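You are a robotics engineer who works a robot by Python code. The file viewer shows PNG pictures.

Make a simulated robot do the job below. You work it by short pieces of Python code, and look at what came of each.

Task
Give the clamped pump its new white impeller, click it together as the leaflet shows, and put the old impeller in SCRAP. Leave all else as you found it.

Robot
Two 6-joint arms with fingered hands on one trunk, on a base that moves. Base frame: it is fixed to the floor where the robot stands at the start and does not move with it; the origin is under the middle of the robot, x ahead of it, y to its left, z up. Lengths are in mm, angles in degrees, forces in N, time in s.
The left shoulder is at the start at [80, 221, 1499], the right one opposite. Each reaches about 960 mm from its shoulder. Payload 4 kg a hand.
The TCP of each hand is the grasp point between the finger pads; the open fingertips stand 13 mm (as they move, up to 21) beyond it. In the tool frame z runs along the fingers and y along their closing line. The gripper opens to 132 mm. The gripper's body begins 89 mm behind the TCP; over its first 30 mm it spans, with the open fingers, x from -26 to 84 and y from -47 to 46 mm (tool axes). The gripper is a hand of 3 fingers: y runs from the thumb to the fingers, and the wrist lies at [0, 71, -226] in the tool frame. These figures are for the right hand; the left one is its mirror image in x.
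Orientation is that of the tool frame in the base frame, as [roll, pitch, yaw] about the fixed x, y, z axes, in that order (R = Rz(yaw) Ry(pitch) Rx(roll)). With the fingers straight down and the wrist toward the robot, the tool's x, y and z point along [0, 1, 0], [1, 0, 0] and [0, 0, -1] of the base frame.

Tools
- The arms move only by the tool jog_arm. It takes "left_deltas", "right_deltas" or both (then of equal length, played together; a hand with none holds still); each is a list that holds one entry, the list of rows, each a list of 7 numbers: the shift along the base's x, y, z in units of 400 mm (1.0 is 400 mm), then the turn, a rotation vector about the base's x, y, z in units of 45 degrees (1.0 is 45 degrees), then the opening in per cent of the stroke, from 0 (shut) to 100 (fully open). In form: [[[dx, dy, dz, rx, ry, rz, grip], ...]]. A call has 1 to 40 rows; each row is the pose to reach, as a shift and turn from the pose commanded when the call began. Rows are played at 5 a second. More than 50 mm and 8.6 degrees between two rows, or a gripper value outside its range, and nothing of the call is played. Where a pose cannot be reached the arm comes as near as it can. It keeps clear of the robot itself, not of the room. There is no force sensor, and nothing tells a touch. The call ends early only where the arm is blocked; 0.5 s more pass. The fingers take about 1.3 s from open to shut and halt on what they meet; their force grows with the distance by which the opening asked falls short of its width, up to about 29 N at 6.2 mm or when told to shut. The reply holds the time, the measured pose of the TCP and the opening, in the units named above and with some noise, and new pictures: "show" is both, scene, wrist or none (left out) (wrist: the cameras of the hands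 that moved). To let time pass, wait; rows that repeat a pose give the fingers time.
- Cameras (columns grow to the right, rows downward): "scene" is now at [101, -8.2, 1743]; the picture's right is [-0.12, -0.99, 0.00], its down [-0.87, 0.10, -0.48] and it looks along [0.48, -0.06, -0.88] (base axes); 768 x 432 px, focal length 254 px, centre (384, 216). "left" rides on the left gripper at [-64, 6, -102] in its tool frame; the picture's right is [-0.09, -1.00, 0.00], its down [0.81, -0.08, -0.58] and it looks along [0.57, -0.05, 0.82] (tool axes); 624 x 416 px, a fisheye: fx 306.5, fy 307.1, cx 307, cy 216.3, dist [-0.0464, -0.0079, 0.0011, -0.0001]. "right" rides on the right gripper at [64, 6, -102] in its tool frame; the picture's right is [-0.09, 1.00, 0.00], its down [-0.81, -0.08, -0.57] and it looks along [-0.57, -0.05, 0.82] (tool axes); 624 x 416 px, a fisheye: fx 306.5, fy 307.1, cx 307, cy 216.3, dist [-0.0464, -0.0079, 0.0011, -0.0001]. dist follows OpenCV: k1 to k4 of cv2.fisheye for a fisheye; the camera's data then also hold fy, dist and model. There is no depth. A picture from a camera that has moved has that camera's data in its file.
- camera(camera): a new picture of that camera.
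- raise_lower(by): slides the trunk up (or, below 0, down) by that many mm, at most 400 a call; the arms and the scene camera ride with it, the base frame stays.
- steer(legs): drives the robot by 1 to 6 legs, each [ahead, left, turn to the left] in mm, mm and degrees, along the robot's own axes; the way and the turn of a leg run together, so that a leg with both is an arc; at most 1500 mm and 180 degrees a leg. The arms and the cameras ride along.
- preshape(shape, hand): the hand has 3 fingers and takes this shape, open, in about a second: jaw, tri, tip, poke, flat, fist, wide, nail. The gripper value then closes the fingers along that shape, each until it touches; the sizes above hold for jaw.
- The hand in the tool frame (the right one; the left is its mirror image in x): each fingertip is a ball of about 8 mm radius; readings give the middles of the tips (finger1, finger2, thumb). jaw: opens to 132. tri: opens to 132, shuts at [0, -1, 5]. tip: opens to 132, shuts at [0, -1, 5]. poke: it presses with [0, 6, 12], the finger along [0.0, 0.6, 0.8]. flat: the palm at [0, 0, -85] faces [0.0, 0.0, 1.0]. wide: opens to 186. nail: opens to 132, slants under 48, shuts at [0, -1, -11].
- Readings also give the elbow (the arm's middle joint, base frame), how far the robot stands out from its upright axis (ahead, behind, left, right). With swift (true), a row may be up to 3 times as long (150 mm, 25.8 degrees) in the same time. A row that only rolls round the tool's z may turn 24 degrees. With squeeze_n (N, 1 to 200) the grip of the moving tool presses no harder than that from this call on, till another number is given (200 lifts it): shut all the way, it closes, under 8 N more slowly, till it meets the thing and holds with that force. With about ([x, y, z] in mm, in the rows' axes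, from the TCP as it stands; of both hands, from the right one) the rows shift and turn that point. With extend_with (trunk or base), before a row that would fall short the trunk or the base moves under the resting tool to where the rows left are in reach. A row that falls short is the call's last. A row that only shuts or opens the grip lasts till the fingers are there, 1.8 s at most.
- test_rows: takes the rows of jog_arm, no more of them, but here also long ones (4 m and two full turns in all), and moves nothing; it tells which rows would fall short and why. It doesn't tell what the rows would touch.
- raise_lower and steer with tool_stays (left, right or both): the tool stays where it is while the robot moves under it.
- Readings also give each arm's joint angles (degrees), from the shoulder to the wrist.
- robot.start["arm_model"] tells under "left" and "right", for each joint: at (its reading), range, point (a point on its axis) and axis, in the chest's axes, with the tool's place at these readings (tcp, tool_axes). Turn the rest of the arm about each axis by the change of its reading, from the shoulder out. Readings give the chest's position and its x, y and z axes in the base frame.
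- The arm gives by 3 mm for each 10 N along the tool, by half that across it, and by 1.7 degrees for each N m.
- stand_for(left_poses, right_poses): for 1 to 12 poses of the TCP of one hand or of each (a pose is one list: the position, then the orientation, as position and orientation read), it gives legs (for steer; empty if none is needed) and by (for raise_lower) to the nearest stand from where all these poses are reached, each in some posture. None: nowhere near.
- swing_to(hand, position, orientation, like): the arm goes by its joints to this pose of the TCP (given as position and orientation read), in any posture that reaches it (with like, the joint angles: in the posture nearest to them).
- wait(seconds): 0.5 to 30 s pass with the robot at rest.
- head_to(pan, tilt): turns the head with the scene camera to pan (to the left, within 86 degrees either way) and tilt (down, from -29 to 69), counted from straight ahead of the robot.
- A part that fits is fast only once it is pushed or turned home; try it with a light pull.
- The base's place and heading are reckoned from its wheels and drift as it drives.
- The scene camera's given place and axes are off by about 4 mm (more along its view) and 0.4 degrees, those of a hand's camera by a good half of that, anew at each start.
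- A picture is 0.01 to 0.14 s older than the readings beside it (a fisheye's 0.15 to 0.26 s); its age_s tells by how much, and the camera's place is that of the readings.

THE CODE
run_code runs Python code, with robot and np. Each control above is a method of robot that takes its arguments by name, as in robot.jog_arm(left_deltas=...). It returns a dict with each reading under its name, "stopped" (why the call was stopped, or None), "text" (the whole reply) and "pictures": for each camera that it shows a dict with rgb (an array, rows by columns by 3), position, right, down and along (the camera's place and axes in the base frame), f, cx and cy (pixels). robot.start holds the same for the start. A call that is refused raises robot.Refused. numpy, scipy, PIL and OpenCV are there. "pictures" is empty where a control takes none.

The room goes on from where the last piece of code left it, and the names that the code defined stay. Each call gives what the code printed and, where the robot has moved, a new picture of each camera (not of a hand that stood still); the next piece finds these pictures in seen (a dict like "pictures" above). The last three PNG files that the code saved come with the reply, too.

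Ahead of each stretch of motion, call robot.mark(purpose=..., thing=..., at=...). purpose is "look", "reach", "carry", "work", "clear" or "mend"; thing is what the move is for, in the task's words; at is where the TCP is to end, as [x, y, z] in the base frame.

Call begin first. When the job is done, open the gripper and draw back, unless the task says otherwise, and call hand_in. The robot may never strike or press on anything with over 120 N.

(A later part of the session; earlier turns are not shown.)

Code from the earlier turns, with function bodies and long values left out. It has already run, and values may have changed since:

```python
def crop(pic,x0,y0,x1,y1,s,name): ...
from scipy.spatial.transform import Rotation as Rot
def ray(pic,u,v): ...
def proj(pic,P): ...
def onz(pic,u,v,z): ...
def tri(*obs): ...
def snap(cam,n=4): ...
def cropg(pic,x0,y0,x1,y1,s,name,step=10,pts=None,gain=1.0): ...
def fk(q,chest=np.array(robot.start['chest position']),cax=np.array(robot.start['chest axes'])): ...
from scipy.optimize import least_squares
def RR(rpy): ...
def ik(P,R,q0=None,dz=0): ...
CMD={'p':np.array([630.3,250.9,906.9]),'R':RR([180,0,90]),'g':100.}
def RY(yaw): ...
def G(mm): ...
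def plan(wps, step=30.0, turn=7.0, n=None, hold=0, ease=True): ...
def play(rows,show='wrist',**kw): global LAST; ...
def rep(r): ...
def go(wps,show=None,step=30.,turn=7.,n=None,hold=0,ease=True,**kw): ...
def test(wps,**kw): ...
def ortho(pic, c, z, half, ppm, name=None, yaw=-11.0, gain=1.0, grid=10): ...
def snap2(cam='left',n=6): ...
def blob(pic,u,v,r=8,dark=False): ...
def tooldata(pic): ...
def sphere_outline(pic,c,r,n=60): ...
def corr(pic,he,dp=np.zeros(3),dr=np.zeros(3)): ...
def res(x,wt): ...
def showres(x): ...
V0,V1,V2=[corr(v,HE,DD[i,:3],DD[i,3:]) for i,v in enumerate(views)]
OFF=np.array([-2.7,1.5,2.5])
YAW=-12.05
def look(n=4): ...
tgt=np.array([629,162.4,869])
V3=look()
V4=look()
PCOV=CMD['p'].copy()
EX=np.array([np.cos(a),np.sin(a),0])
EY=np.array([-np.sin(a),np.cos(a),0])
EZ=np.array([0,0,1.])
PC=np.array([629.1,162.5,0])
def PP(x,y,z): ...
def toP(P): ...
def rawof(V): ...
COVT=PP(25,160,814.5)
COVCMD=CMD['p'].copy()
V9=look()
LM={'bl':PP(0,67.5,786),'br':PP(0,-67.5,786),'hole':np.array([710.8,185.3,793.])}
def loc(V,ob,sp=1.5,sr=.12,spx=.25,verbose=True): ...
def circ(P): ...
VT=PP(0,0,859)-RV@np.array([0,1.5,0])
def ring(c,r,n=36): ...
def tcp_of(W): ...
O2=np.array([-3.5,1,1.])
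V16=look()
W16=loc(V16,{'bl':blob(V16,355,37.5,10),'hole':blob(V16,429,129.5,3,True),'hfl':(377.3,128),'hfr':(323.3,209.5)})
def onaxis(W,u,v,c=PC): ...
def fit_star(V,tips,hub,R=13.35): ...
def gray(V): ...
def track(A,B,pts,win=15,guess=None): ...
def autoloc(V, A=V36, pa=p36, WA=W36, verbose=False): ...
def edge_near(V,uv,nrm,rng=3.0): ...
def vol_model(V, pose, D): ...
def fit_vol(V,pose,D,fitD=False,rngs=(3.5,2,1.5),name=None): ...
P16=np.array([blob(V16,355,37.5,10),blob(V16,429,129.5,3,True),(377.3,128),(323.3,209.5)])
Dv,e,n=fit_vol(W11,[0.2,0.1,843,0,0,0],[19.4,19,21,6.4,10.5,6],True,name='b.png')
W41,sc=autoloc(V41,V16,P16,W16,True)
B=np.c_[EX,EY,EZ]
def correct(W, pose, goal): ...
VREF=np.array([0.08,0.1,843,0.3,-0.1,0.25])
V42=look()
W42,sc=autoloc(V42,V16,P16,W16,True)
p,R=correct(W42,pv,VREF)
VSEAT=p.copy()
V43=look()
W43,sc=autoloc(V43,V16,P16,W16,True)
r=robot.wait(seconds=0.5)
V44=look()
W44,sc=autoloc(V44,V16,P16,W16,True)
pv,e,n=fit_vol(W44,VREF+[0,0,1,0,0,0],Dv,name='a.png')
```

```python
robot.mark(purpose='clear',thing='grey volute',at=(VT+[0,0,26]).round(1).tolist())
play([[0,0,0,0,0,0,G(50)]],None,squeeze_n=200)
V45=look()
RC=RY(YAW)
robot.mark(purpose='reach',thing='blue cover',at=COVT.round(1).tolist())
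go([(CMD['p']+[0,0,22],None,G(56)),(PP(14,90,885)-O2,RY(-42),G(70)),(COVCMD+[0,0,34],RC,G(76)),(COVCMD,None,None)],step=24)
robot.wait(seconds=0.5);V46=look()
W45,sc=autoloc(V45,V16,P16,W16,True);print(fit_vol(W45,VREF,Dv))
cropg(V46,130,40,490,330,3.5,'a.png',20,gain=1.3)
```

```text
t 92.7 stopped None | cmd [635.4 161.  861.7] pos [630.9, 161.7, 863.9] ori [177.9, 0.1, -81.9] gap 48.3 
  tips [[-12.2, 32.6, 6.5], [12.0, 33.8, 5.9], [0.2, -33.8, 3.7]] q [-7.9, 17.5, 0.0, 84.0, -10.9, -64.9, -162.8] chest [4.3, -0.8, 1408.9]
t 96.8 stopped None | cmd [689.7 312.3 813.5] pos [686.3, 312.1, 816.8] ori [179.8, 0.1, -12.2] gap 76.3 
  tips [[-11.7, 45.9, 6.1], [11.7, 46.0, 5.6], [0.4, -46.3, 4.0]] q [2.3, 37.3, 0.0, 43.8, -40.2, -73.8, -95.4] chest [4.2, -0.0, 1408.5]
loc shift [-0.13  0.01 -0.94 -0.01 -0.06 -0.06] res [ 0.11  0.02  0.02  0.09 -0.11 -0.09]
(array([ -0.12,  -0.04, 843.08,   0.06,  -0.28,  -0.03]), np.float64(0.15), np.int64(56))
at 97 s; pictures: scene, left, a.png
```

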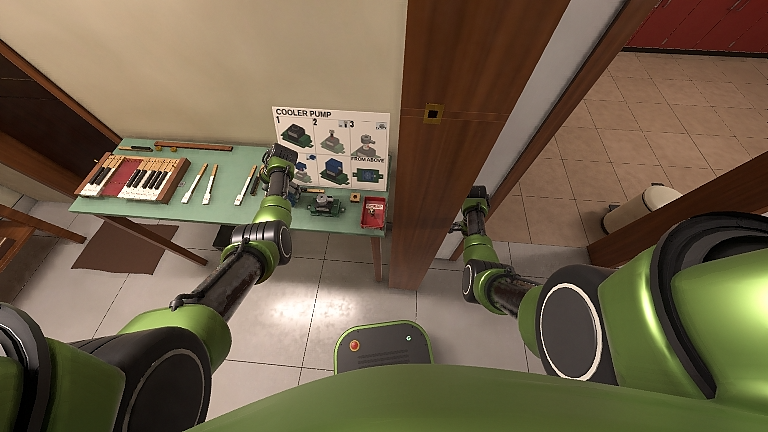

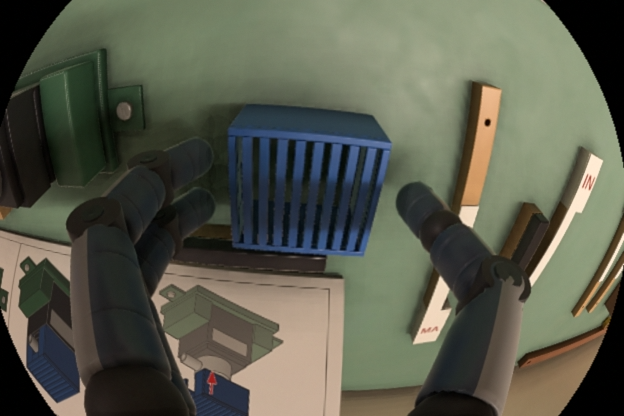

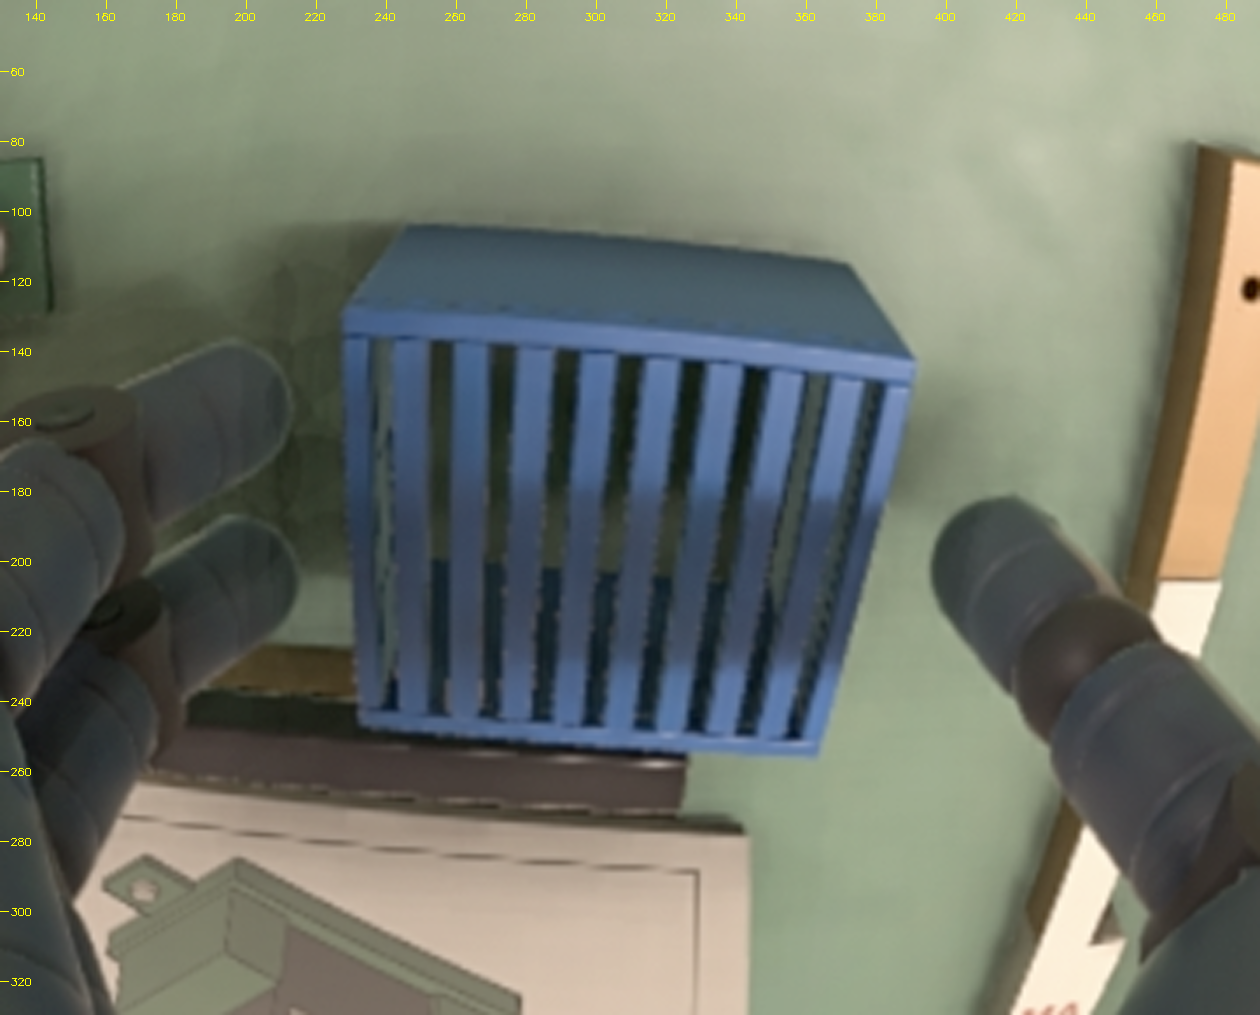

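```python
play([[0,0,0,0,0,0,G(40)]],None,squeeze_n=24)
V47=look()
robot.mark(purpose='carry',thing='blue cover, onto the pump',at=tgt.tolist())
go([(COVCMD+[0,0,25],None,None),(PP(18,125,895)-OFF,None,None),(PP(5,40,916)-OFF,None,None),(PCOV+[0,0,40],None,None)],step=28)
robot.wait(seconds=0.5);V48=look()
def cov_model(V,pose,D):
    a,b,H=D;Rm=B@Rot.from_rotvec(pose[3:],degrees=True).as_matrix();o=PP(*pose[:3]);P=[];T=[]
    for y in np.linspace(-b+4,b-4,10):
        P+= [[-a,y,0],[-a,y,H],[a,y,H]];T+=[[0,1,0]]*3
    for x in np.r_[-a+2,-a+4,a-8,a-5,a-2]:
        P+=[[x,-b,H],[x,b,H]];T+=[[1,0,0]]*2
    for z in np.linspace(4,H-4,6):
        P+=[[-a,-b,z],[-a,b,z]];T+=[[0,0,1]]*2
    P=o+np.array(P)@Rm.T;T=np.array(T)@Rm.T;uv=proj(V,P);tt=proj(V,P+.1*T)-uv;tt/=np.linalg.norm(tt,axis=1)[:,None]
    return uv,np.c_[-tt[:,1],tt[:,0]]
def fit_cov(V,pose,D,fitD=False,rngs=(4,2.5,1.5),name=None):
    pose=np.array(pose,float);D=np.array(D,float)
    for rg in rngs:
        uv,n=cov_model(V,pose,D);E,w=edge_near(V,uv,n,rg);ok=w>3
        def f(x):
            u,nn=cov_model(V,np.r_[x[3:5],pose[2:]] if fitD else x,x[:3] if fitD else D);return ((u-E)*nn).sum(1)[ok]
        s=least_squares(f,np.r_[D,pose[:2]] if fitD else pose,loss='soft_l1',f_scale=.3)
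        if fitD:D=s.x[:3];pose[:2]=s.x[3:]
        else:pose=s.x
    if name: cropg(V,195,60,420,275,5,name,10,gain=1.3,pts=cov_model(V,pose,D)[0])
    return (np.r_[D,pose[:2]] if fitD else pose).round(2),np.median(np.abs(s.fun)).round(2),ok.sum()
def loc2(V,verbose=True):
    g=proj(V,[LM['bl'],LM['br']]);ob={}
    for k,p in zip(('bl','br'),g):
        q=blob(V,*p,10);q=blob(V,*q,10);ob[k]=q
    return loc(V,ob,verbose=verbose)
W3=loc2(V3);x,e,n=fit_cov(W3,[0,0,836.5,0,0,0],[26.7,28.6,36.7],True,name='b.png');print(x,e,n);Dc=x[:3]
print('seated V3',fit_cov(W3,[0,0,836.5,0,0,0],Dc));print('seated V2',fit_cov(loc2(V2),[0,0,836.5,0,0,0],Dc,rngs=(2,1.5)))
print('V4',fit_cov(loc2(V4),[0,-.5,837,1.5,0,0],Dc))
W48=loc2(V48);print(toP(tcp_of(W48)[0]));pc,e,n=fit_cov(W48,[0,-.5,876,1.5,0,0],Dc,name='a.png');print(pc,e,n)
```

```text
t 98.5 stopped None | cmd [689.7 312.3 813.5] pos [685.2, 313.6, 816.2] ori [179.8, 0.1, -12.2] gap 53.0 
  tips [[-11.9, 35.3, 5.2], [12.0, 35.5, 5.0], [-0.5, -33.9, 3.7]] q [2.3, 37.3, 0.0, 43.7, -40.2, -73.8, -95.3] chest [4.5, -0.0, 1408.5]
t 101.2 stopped None | cmd [631.7 160.9 906.5] pos [627.9, 162.7, 908.0] ori [179.9, 0.1, -12.2] gap 53.0 
  tips [[-11.9, 35.3, 5.2], [12.0, 35.5, 5.0], [-0.5, -33.9, 3.7]] q [-13.4, 26.9, 0.0, 76.8, -40.8, -101.2, -98.0] chest [4.2, -0.5, 1408.5]
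loc shift [-0.15  0.01  0.53  0.01 -0.   -0.03] res [ 0.01  0.04 -0.02 -0.04]
[25.9  27.85 39.99 -2.24 -0.05] 0.15 51
seated V3 (array([ -2.58,  -0.14, 835.96,  -0.26,   3.35,  -0.19]), np.float64(0.25), np.int64(42))
loc shift [-0.51  0.11 -0.3   0.    0.02 -0.  ] res [-0.01 -0.01  0.01 -0.01]
seated V2 (array([ -1.5 ,   0.58, 838.41,   1.52,   1.83,   0.01]), np.float64(0.15), np.int64(27))
loc shift [-0.99  0.35 -1.13  0.04  0.02 -0.09] res [-0.04  0.11  0.02 -0.13]
V4 (array([ -3.12,  -0.76, 838.04,   0.26,   3.75,  -0.43]), np.float64(0.4), np.int64(45))
loc shift [-1.27  0.33 -0.95  0.03  0.03 -0.07] res [-0.04  0.09  0.02 -0.13]
[ -1.5   0.7 908.3]
[ -2.03  -1.35 876.04  -1.93   1.29  -0.93] 0.2 34
at 102 s; pictures: scene, left, b.png, a.png
```

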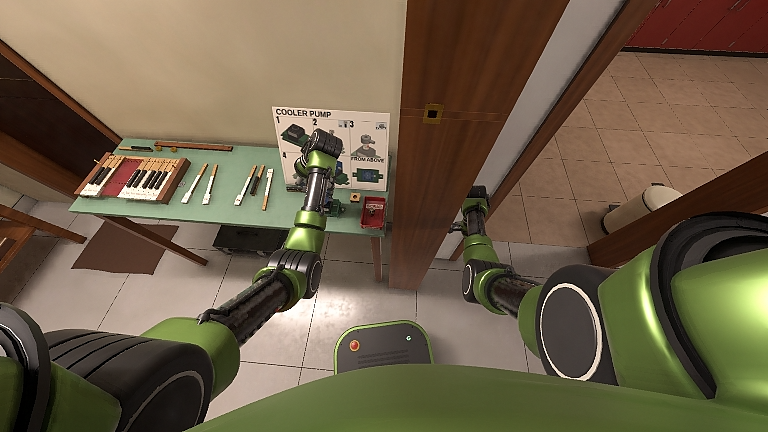

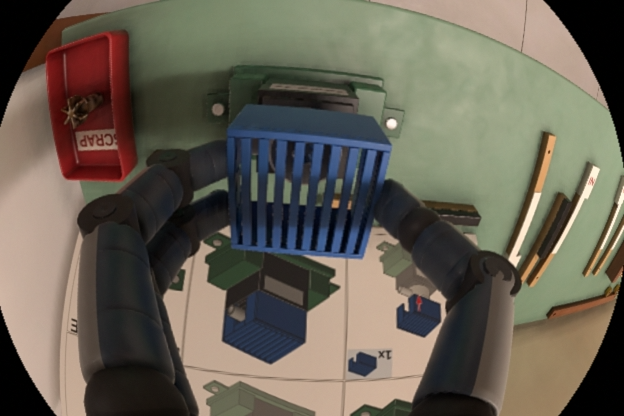

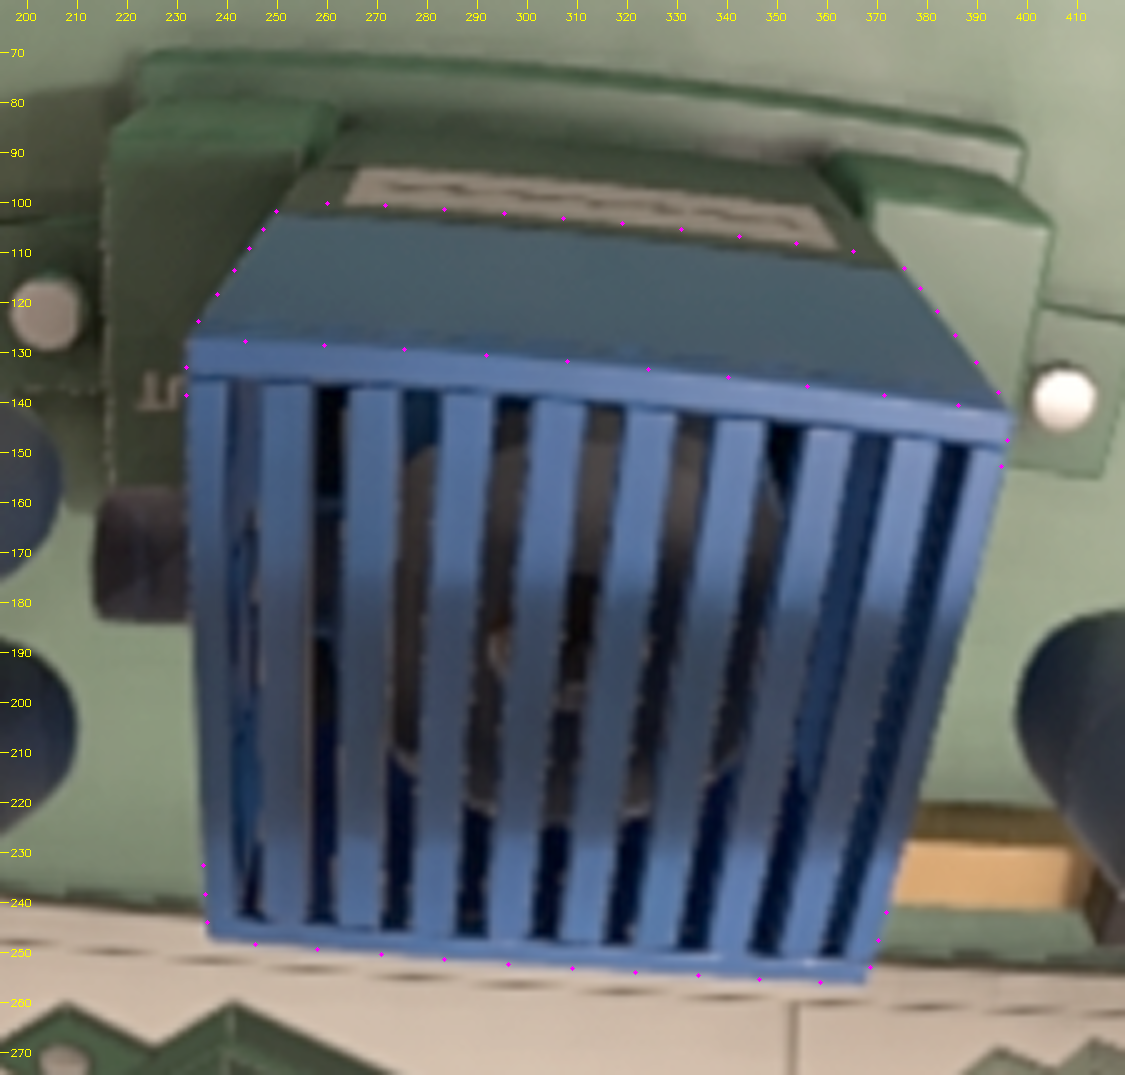

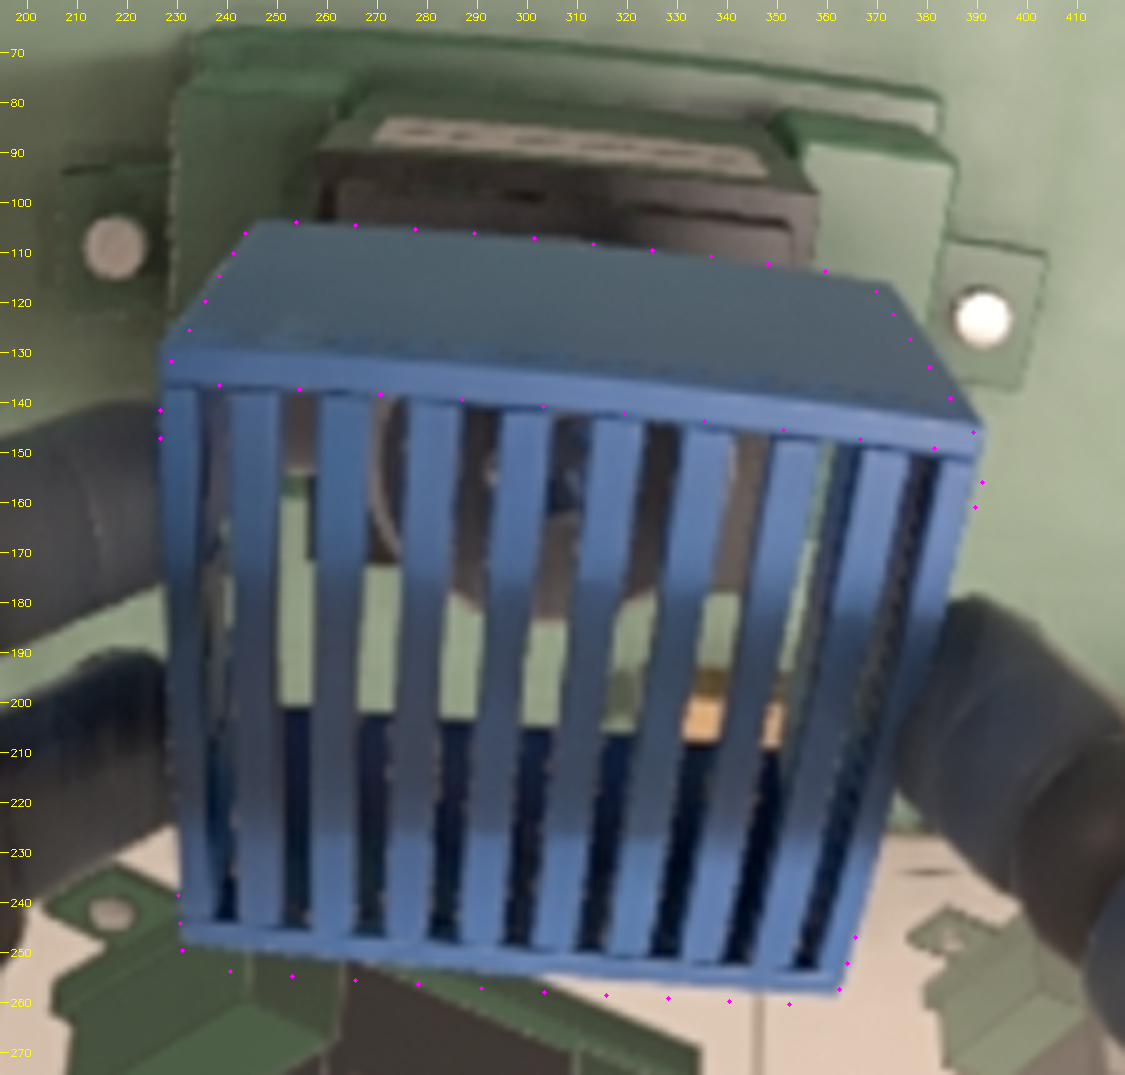

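```python
def blue(V):
    q=dict(V);a=V['rgb'].astype(float);b=(a[...,2]-a[...,0])/(a.sum(2)+30)*600;q['rgb']=np.stack([b,0*b,0*b],2);return q
def cov_corners(pose,D):
    a,b,H=D;Rm=B@Rot.from_rotvec(pose[3:],degrees=True).as_matrix()
    return PP(*pose[:3])+np.array([[-a,-b,H],[-a,b,H],[a,b,H],[a,-b,H],[-a,-b,0],[-a,b,0]])@Rm.T
k3=np.array([(231.7,127.5),(397.3,141.3),(367.7,256),(236.3,247.2),(250.3,102.3),(374.3,113.5)])
k48=np.array([(226.5,129.3),(391.5,144.3),(362,258.7),(231,247.8),(246,103.5),(372.3,116)])
# more landmarks: the label's corners and the base's near corners, from three settled views
W9=loc(V9,{'bl':blob(V9,392.6,123.8,10),'br':blob(V9,211.8,109.3,10),'hole':blob(V9,342.3,209.5,3,True),'hnr':(253.5,88.7),'hnl':(359,98.3),'hfl':(345.3,182),'hfr':(251.3,175.5)})
def onx(V,u,v,x):
    o,d=ray(V,u,v);return o+d*(x-(o-PC)@EX)/(d@EX)
LM['labr']=onx(W9,265.3,86.8,-26.9);LM['labl']=onx(W9,348.3,94.8,-26.9);print(toP(LM['labr']),toP(LM['labl']))
W3=loc(V3,{'bl':(407.51,139.27),'br':blob(V3,204,122,10),'labr':(263.5,100.2),'labl':(362.3,109.5)})
W48=loc(V48,{'bl':blob(V48,391.3,123.2,10),'br':blob(V48,217.7,109,10),'labr':(269.3,87.3),'labl':(348.5,94.8),'hnr':(258,89.5),'hnl':(358.3,98)})
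s=least_squares(lambda x:(proj(W3,cov_corners(np.r_[x[3:5],836.5,0,0,0],x[:3]))-k3).ravel(),[26.7,28.6,36.7,0,0]);print(s.x,s.fun.round(1));Dc=s.x[:3]
def corner_fit(V,k,p0): 
    s=least_squares(lambda x:(proj(V,cov_corners(x,Dc))-k).ravel(),p0);return s.x,np.abs(s.fun).max()
r3=corner_fit(W3,k3,[0,0,836.5,0,0,0]);r48=corner_fit(W48,k48,[0,0,876,0,0,0]);print(r3,r48)
def fit_cov2(V,pose,name=None):
    pose=np.array(pose,float);Vb=blue(V)
    for rg in (1.8,1.2):
        uv,n=cov_model(V,pose,Dc);E,w=edge_near(Vb,uv,n,rg);E2,w2=edge_near(V,uv,n,rg)
        idx=np.arange(1,30,3);E[idx]=E2[idx];w[idx]=w2[idx];ok=w>2
        s=least_squares(lambda x:((lambda u,nn:((u-E)*nn).sum(1)[ok])(*cov_model(V,x,Dc))),pose,loss='soft_l1',f_scale=.3);pose=s.x
    if name: cropg(V,195,60,420,275,5,name,10,gain=1.3,pts=cov_model(V,pose,Dc)[0])
    return pose.round(2),np.median(np.abs(s.fun)).round(2),ok.sum()
f3=fit_cov2(W3,r3[0],'b.png');f48=fit_cov2(W48,r48[0],'a.png');print(f3,f48,toP(tcp_of(W48)[0]))
```

```text
loc shift [ 0.97  2.47 -1.3   0.13  0.01  0.  ] res [ 0.12  0.19 -0.04 -0.07  0.08 -0.19  0.05  0.24 -0.02 -0.38 -0.27  0.36
  0.17 -0.18]
[-26.9 -23.  830.2] [-26.9  23.1 832.8]
loc shift [-0.14 -0.02  0.33  0.03 -0.02 -0.1 ] res [ 0.14 -0.04 -0.09  0.1   0.17 -0.45 -0.23  0.4 ]
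loc shift [-0.84  0.4  -1.67  0.02  0.06 -0.11] res [ 0.23 -0.02 -0.29 -0.19  0.12  0.09 -0.35  0.27  0.32 -0.17 -0.07 -0.04]
[26.52 28.54 37.07 -0.65  0.07] [ 0.2 -0.  -0.5  0.7 -0.1 -0.1  0.1  0.1 -0.4 -0.5  0.7 -0.4]
(array([ -0.44,   0.06, 836.51,  -0.05,  -0.43,   0.04]), np.float64(0.6201043330416383)) (array([ -0.89,  -0.  , 874.94,   0.4 ,  -0.26,  -0.49]), np.float64(0.5972338082461022))
(array([ -0.65,  -0.12, 836.54,   0.02,  -0.03,  -0.03]), np.float64(0.15), np.int64(50)) (array([ -1.22,  -0.37, 875.2 ,  -0.21,   0.06,  -0.7 ]), np.float64(0.17), np.int64(49)) [ -1.2   0.8 907.6]
at 102 s; pictures: b.png, a.png
```

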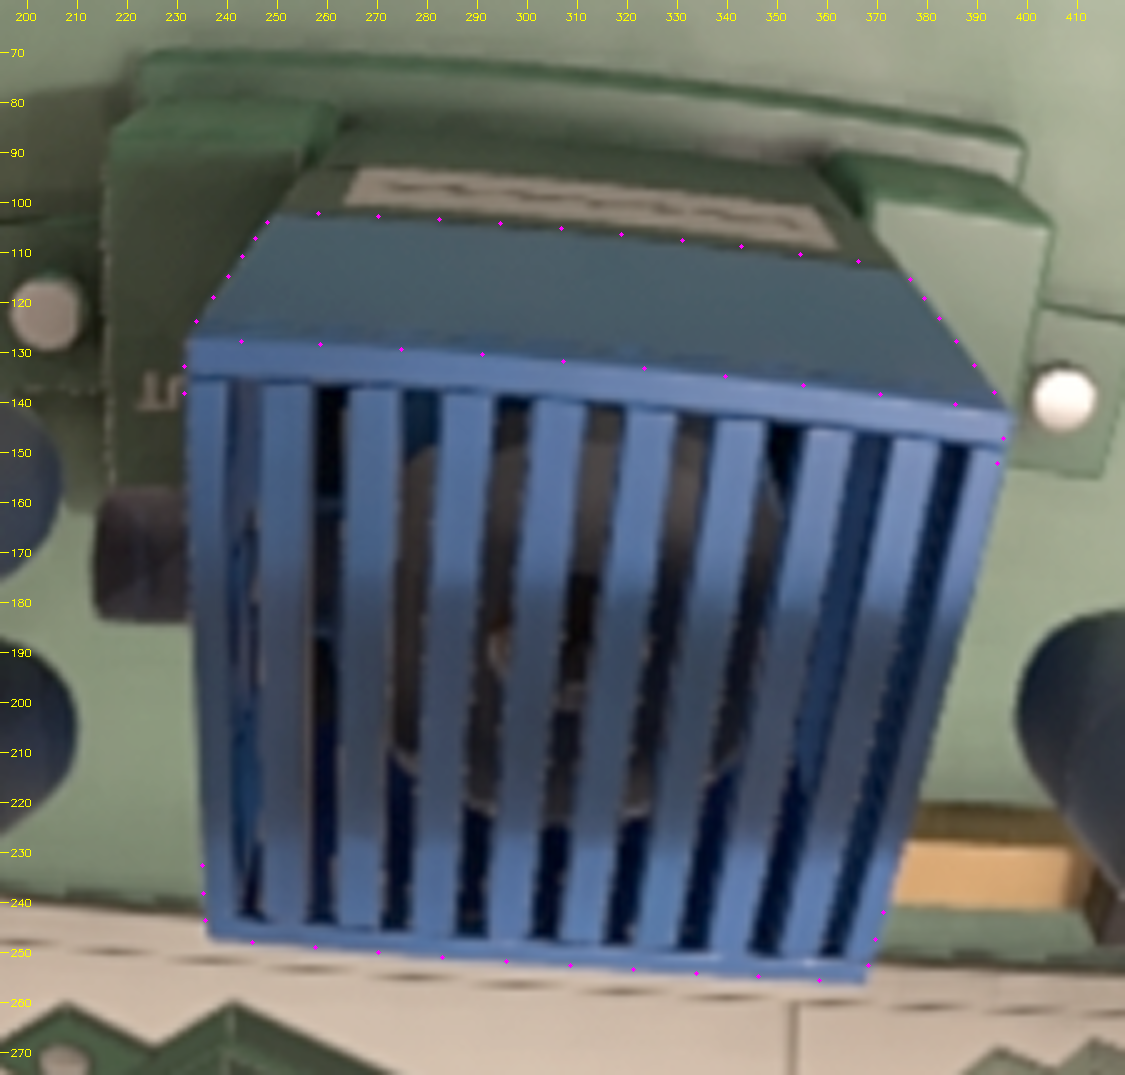

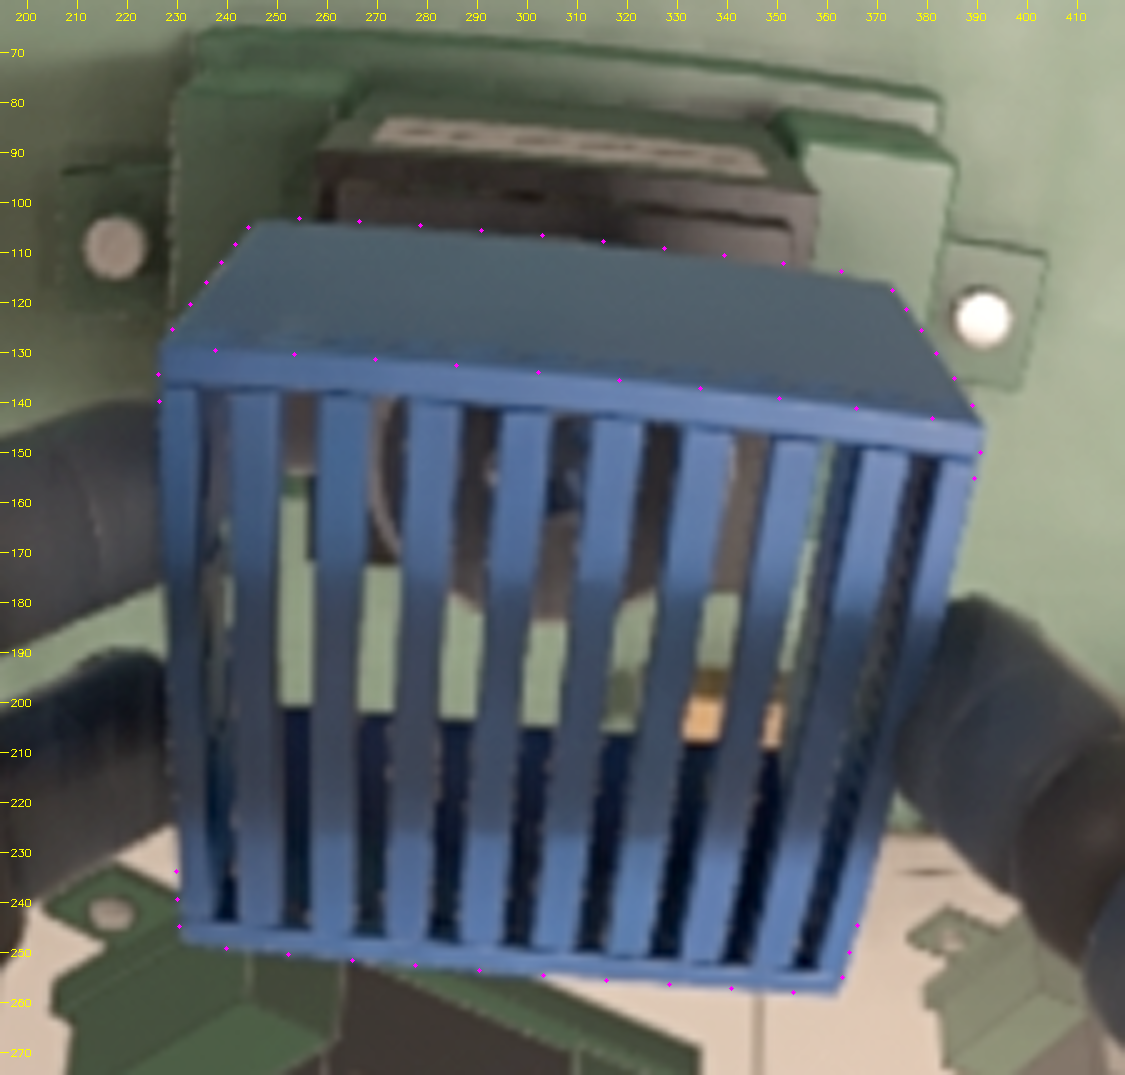

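```python
CREF=np.array([-0.6,-0.1,836.54,0,0,0])
p,R=correct(W48,f48[0],CREF+[0,0,11,0,0,0]);print(p-CMD['p'])
robot.mark(purpose='work',thing='blue cover, onto its seat',at=tgt.tolist())
go([(p+[0,0,16],R,None),(p,None,None)],step=7)
robot.wait(seconds=0.5);V49=look()
def loc3(V):
    W0=loc2(V,False);ob={k:blob(V,*proj(W0,LM[k])[0],10) for k in ('bl','br')}
    pa=np.array([(263.5,100.2),(362.3,109.5)]);g=[proj(W0,LM[k])[0]+pa[i]-proj(W3,LM[k])[0] for i,k in enumerate(('labr','labl'))]
    tr=track(V3,V,pa-[0,2],win=9,guess=np.array(g)-[0,2]);print(tr)
    for i,k in enumerate(('labr','labl')):
        if tr[i,2]>.8 and np.linalg.norm(tr[i,:2]+[0,2]-g[i])<2: ob[k]=tr[i,:2]+[0,2]
    return loc(V,ob)
W49=loc3(V49);t,_=tcp_of(W49);print(toP(t))
f49=fit_cov2(W49,np.r_[-.6,-.1,t[2]-32.4,0,0,0],'a.png');print(f49)
```

```text
[  0.59   0.03 -27.66]
t 103.0 stopped None | cmd [632.3 160.9 878.8] pos [628.8, 162.5, 880.9] ori [-179.7, 0.0, -11.4] gap 53.0 
  tips [[-11.9, 35.3, 5.2], [12.0, 35.5, 5.0], [-0.5, -33.9, 3.7]] q [-13.6, 26.9, 0.0, 72.1, -40.9, -98.2, -94.1] chest [4.5, 0.0, 1407.6]
[[264.58  92.14   0.98]
 [356.33 101.55   0.98]]
loc shift [-0.67  0.55 -1.64  0.02 -0.01 -0.13] res [-0.04  0.04  0.01  0.07  0.1  -0.43 -0.1   0.33]
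[  0.2   0.1 881.1]
(array([ -0.13,  -0.28, 848.55,   0.95,   0.39,   0.32]), np.float64(0.21), np.int64(35))
at 103 s; pictures: scene, left, a.png
```

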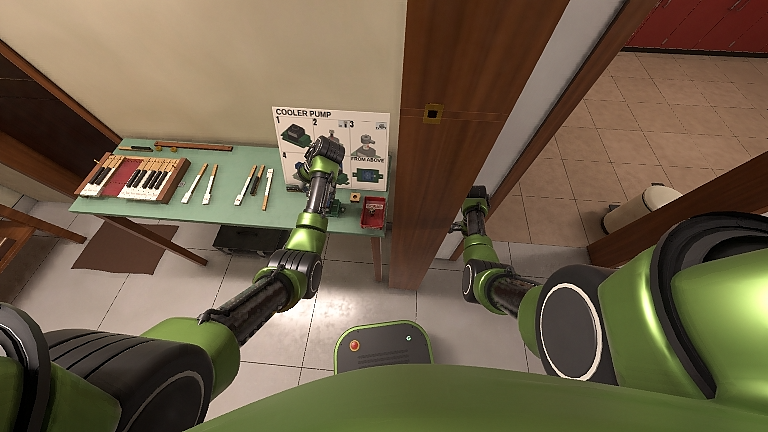

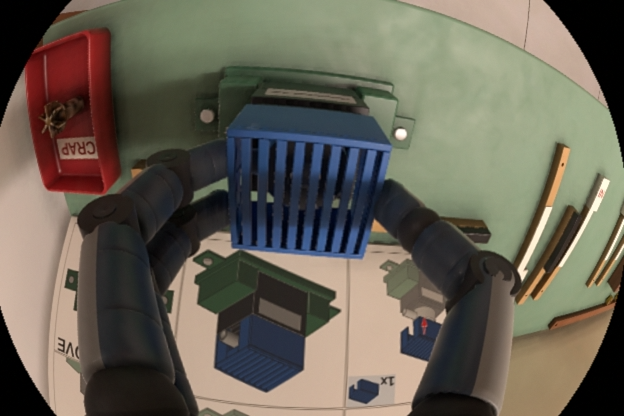

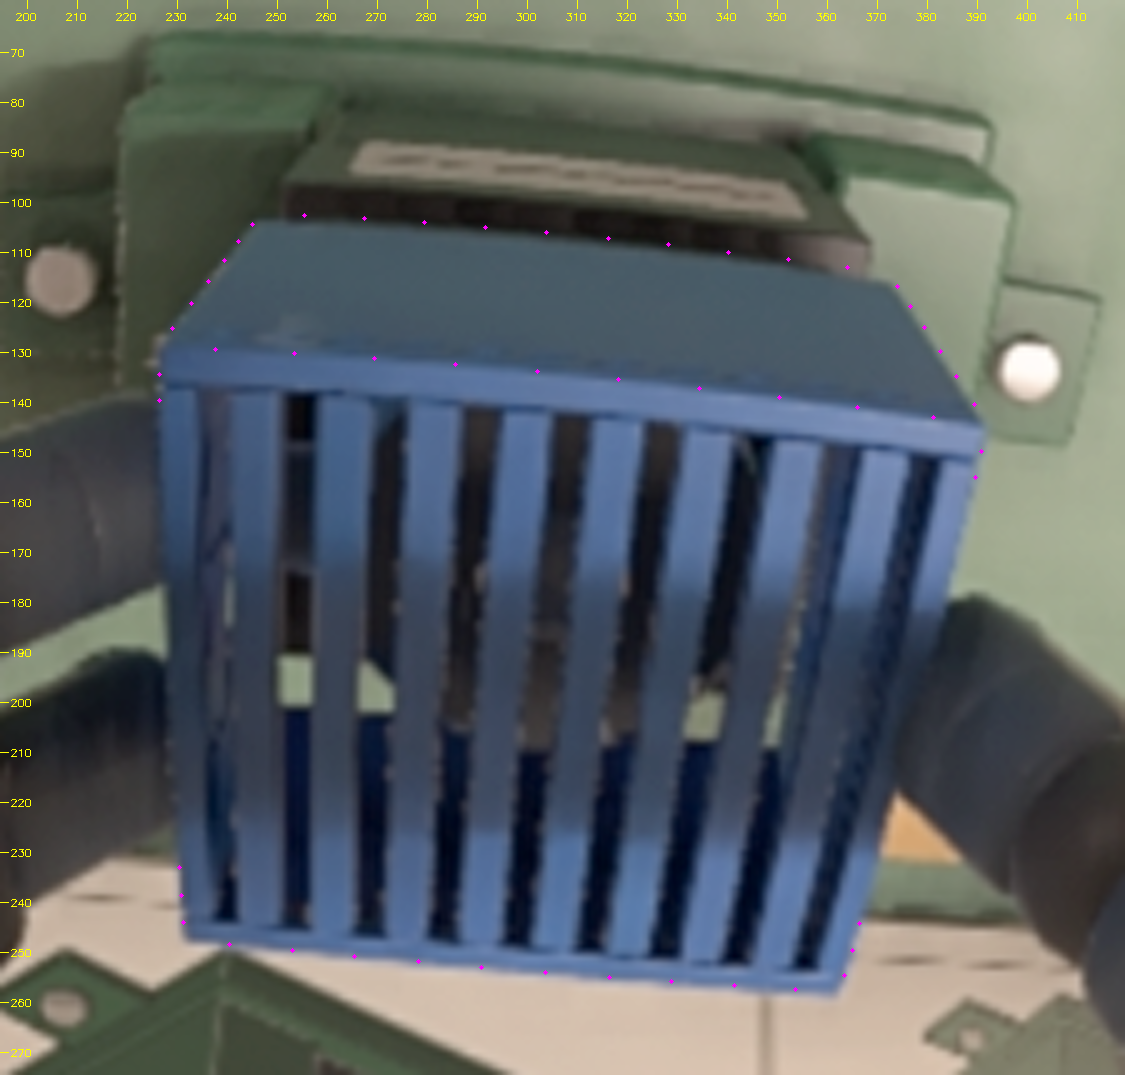

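```python
CSEAT=CMD['p']-0.65*EX+0.5*EY+[0,0,-12.1]
robot.mark(purpose='work',thing='blue cover, press home',at=(tgt-[0,0,1]).tolist())
go([(CSEAT+[0,0,8],None,None),(CSEAT+[0,0,0],None,None)],step=2.6,ease=False)
V50=look()
go([(CSEAT+[-0.8,0,-7],None,None)],step=2.4)
r=robot.wait(seconds=0.5);rep(r);V51=look()
W51=loc3(V51);t,_=tcp_of(W51);print(toP(t))
f51=fit_cov2(W51,np.r_[-.6,-.1,t[2]-32.0,0,0,0],'a.png');print(f51)
cropg(V50,195,60,420,275,4,'b.png',10,gain=1.3)
```

```text
t 104.7 stopped None | cmd [631.8 161.6 866.7] pos [628.8, 163.2, 870.9] ori [-179.7, -0.1, -11.4] gap 53.0 
  tips [[-11.9, 35.3, 5.2], [12.0, 35.5, 5.0], [-0.5, -33.9, 3.7]] q [-13.6, 26.8, 0.0, 70.5, -40.7, -96.8, -92.9] chest [4.1, -0.1, 1407.7]
t 105.8 stopped None | cmd [631.  161.6 859.7] pos [629.4, 161.9, 869.3] ori [-179.8, -0.3, -11.4] gap 52.8 
  tips [[-11.9, 35.3, 5.2], [12.0, 35.5, 5.0], [-0.5, -33.9, 3.7]] q [-13.5, 26.8, 0.0, 70.2, -40.4, -96.4, -92.6] chest [2.1, -1.0, 1409.5]
t 106.3 stopped None | cmd [631.  161.6 859.7] pos [629.4, 162.0, 869.2] ori [-179.8, -0.3, -11.4] gap 52.8 
  tips [[-11.9, 35.3, 5.2], [12.0, 35.5, 5.0], [-0.5, -33.9, 3.7]] q [-13.5, 26.8, 0.0, 70.2, -40.4, -96.4, -92.6] chest [2.0, -1.2, 1409.4]
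[[261.07  99.11   0.99]
 [360.48 109.32   0.99]]
loc shift [-0.69 -0.66 -1.21  0.01 -0.03 -0.12] res [ 0.09  0.   -0.07  0.14  0.2  -0.51 -0.25  0.39]
[ -0.7   0.2 868.6]
(array([ -0.67,  -0.27, 836.77,  -0.02,   0.09,   0.24]), np.float64(0.13), np.int64(49))
at 106 s; pictures: scene, left, a.png, b.png
```

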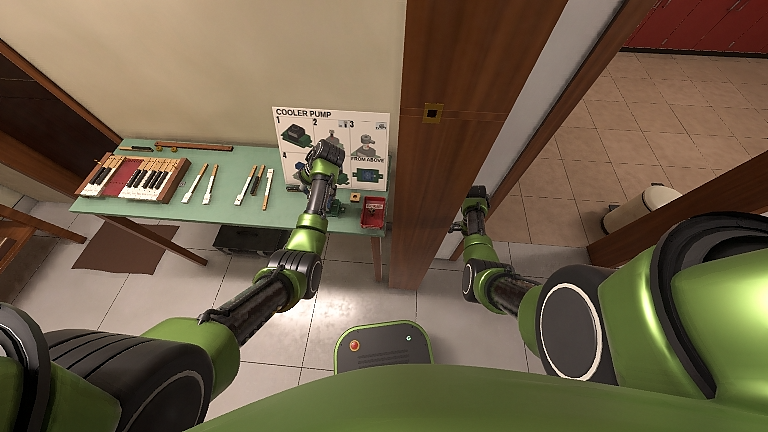

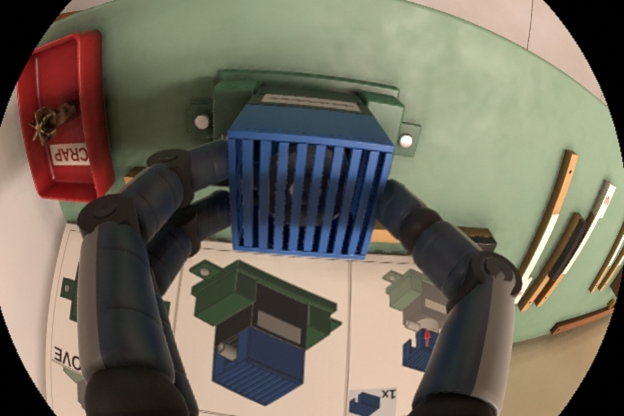

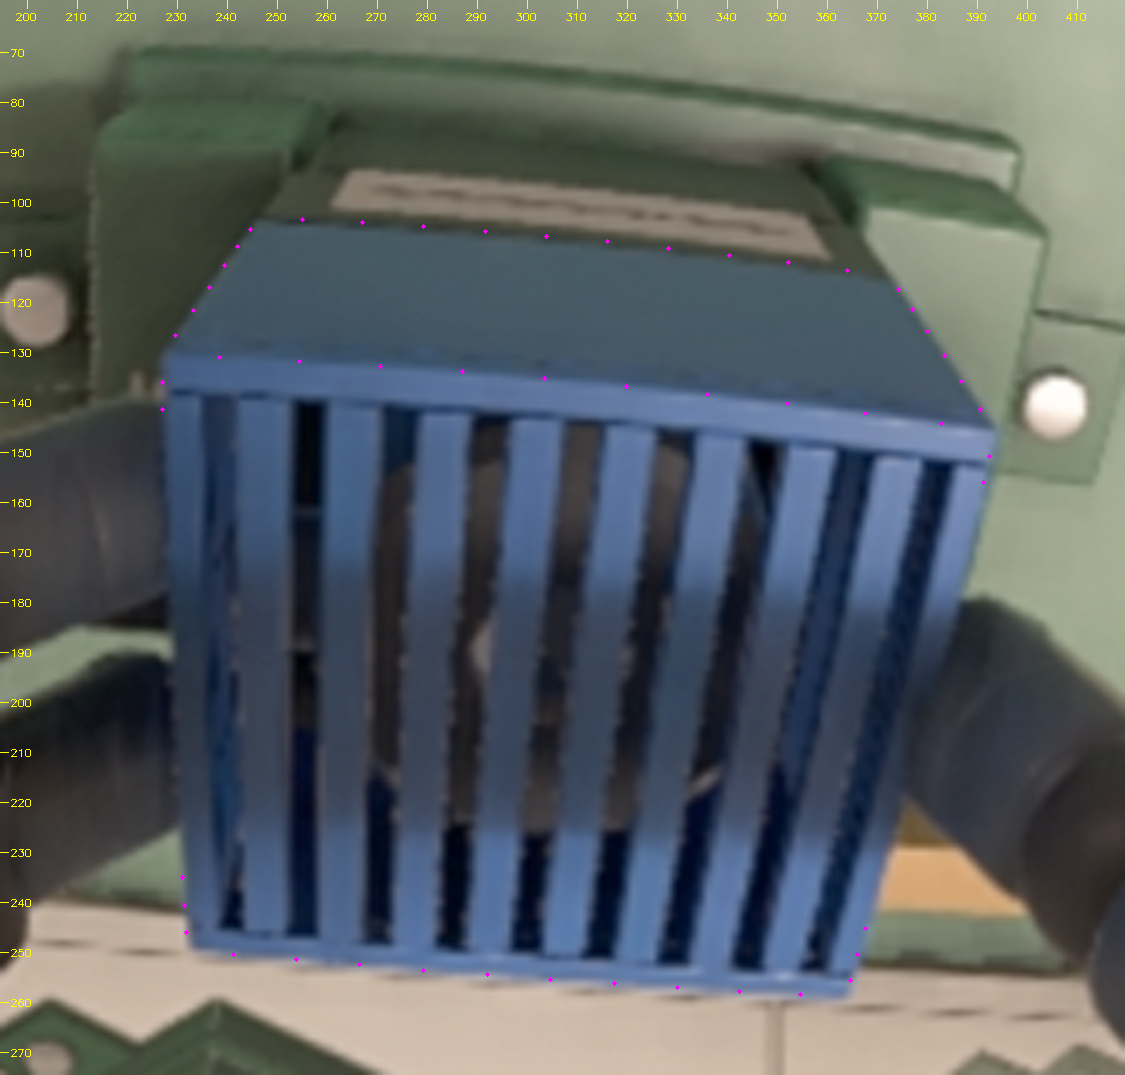

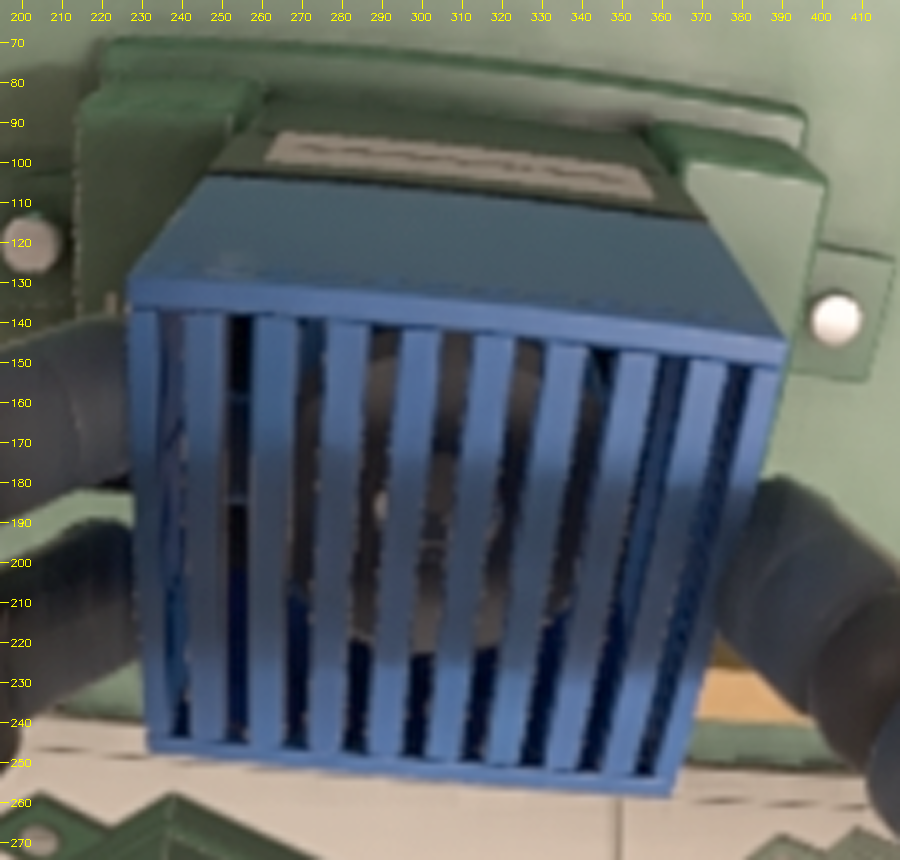

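```python
robot.mark(purpose='work',thing='blue cover, light pull to check',at=(tgt+[0,0,4]).tolist())
go([(CSEAT+[0,-0.5,-1.5],None,None)],n=2)
go([(CSEAT+[0,-0.5,-1.5],None,None),(CSEAT+[0,-0.5,3.5],None,None)],n=5,ease=False,step=1.5,squeeze_n=1.5)
r=robot.wait(seconds=0.5);rep(r);V52=look()
W52=loc3(V52);t,_=tcp_of(W52);print(toP(t))
print(fit_cov2(W52,CREF,'a.png'))
```

```text
t 107.0 stopped None | cmd [631.8 161.1 865.2] pos [629.5, 161.9, 869.6] ori [-180.0, -0.1, -11.3] gap 52.8 
  tips [[-12.3, 34.3, 5.3], [11.7, 34.2, 5.4], [-0.5, -33.9, 3.7]] q [-13.6, 26.8, 0.0, 70.3, -40.5, -96.7, -92.8] chest [3.0, -0.8, 1408.2]
t 108.5 stopped None | cmd [631.8 161.1 870.2] pos [628.0, 162.1, 870.6] ori [-179.6, 0.1, -11.3] gap 54.1 
  tips [[-12.0, 35.5, 5.8], [11.8, 35.9, 5.2], [0.1, -36.2, 4.7]] q [-13.7, 26.7, 0.0, 70.9, -40.7, -97.1, -93.1] chest [4.4, -1.8, 1408.9]
t 109.0 stopped None | cmd [631.8 161.1 870.2] pos [628.0, 162.2, 870.4] ori [-179.7, 0.0, -11.3] gap 55.1 
  tips [[-12.0, 35.5, 5.8], [11.8, 35.9, 5.2], [-0.3, -35.4, 3.4]] q [-13.6, 26.7, 0.0, 70.9, -40.7, -97.1, -93.1] chest [4.4, -1.8, 1409.0]
[[261.93  98.36   1.  ]
 [359.62 108.48   1.  ]]
loc shift [-0.53 -0.56 -0.08  0.01 -0.02 -0.09] res [ 0.1   0.01 -0.09  0.09  0.16 -0.38 -0.2   0.3 ]
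[ -0.7  -0.  871. ]
(array([ -0.71,  -0.34, 836.83,  -0.16,   0.14,   0.3 ]), np.float64(0.17), np.int64(50))
at 109 s; pictures: scene, a.png
```

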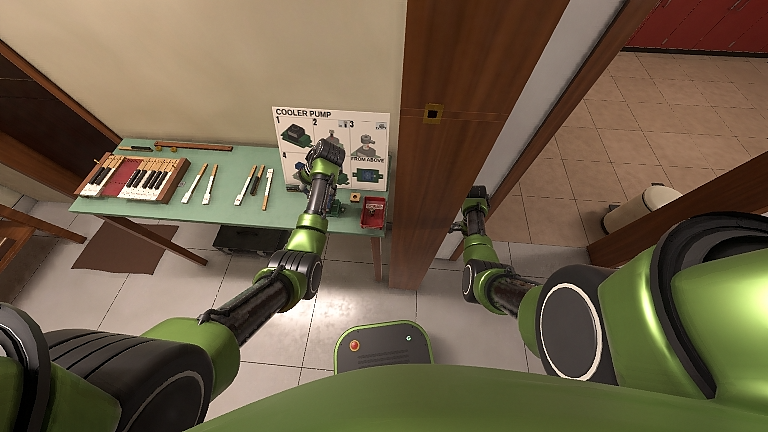

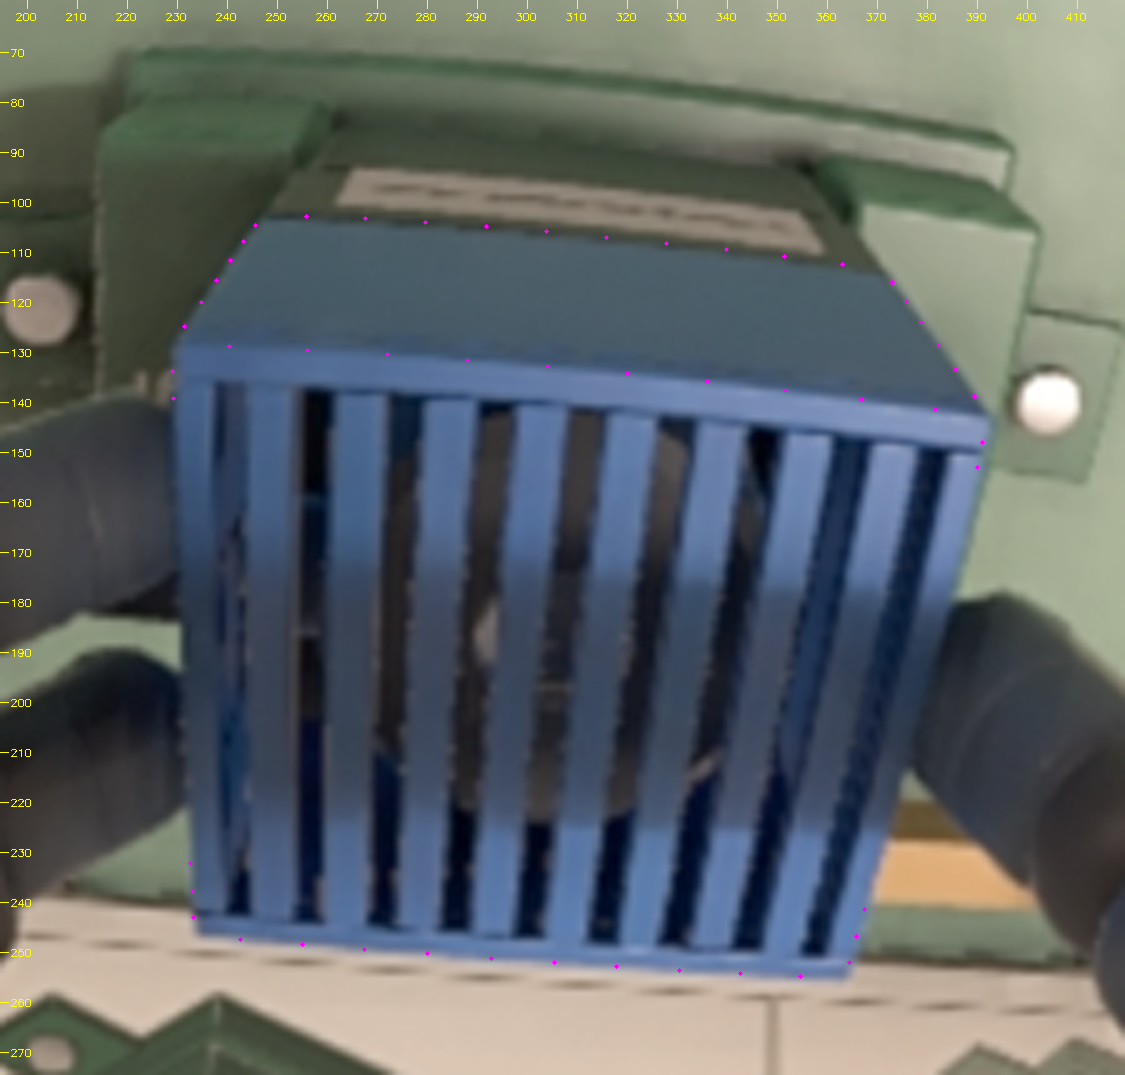

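```python
go([(CSEAT+[0,-0.5,6.5],None,None)],n=2,ease=False,step=1.5)
r=robot.wait(seconds=0.5);rep(r);V53=look()
W53=loc3(V53);t,_=tcp_of(W53);print(toP(t))
print(fit_cov2(W53,CREF,'a.png'))
```

```text
t 109.6 stopped None | cmd [631.8 161.1 873.2] pos [627.2, 162.9, 873.3] ori [-179.6, 0.1, -11.2] gap 55.1 
  tips [[-12.0, 35.5, 5.8], [11.8, 35.9, 5.2], [-0.3, -35.4, 3.4]] q [-13.7, 26.7, 0.0, 71.4, -40.8, -97.5, -93.3] chest [4.6, -1.6, 1409.0]
t 110.1 stopped None | cmd [631.8 161.1 873.2] pos [627.2, 162.8, 873.5] ori [-179.7, 0.1, -11.4] gap 55.1 
  tips [[-12.0, 35.5, 5.8], [11.8, 35.9, 5.2], [-0.3, -35.4, 3.4]] q [-13.7, 26.7, 0.0, 71.3, -40.8, -97.5, -93.3] chest [4.6, -1.5, 1409.0]
[[263.2   96.43   0.99]
 [358.81 106.34   0.99]]
loc shift [ 0.44  0.5  -0.29  0.07 -0.06 -0.13] res [ 0.04  0.07  0.05  0.09  0.04 -0.49 -0.13  0.37]
[ -0.5  -0.1 874.1]
(array([ -0.67,  -0.34, 836.95,  -0.15,   0.15,   0.34]), np.float64(0.15), np.int64(49))
at 110 s; pictures: scene, left, a.png
```

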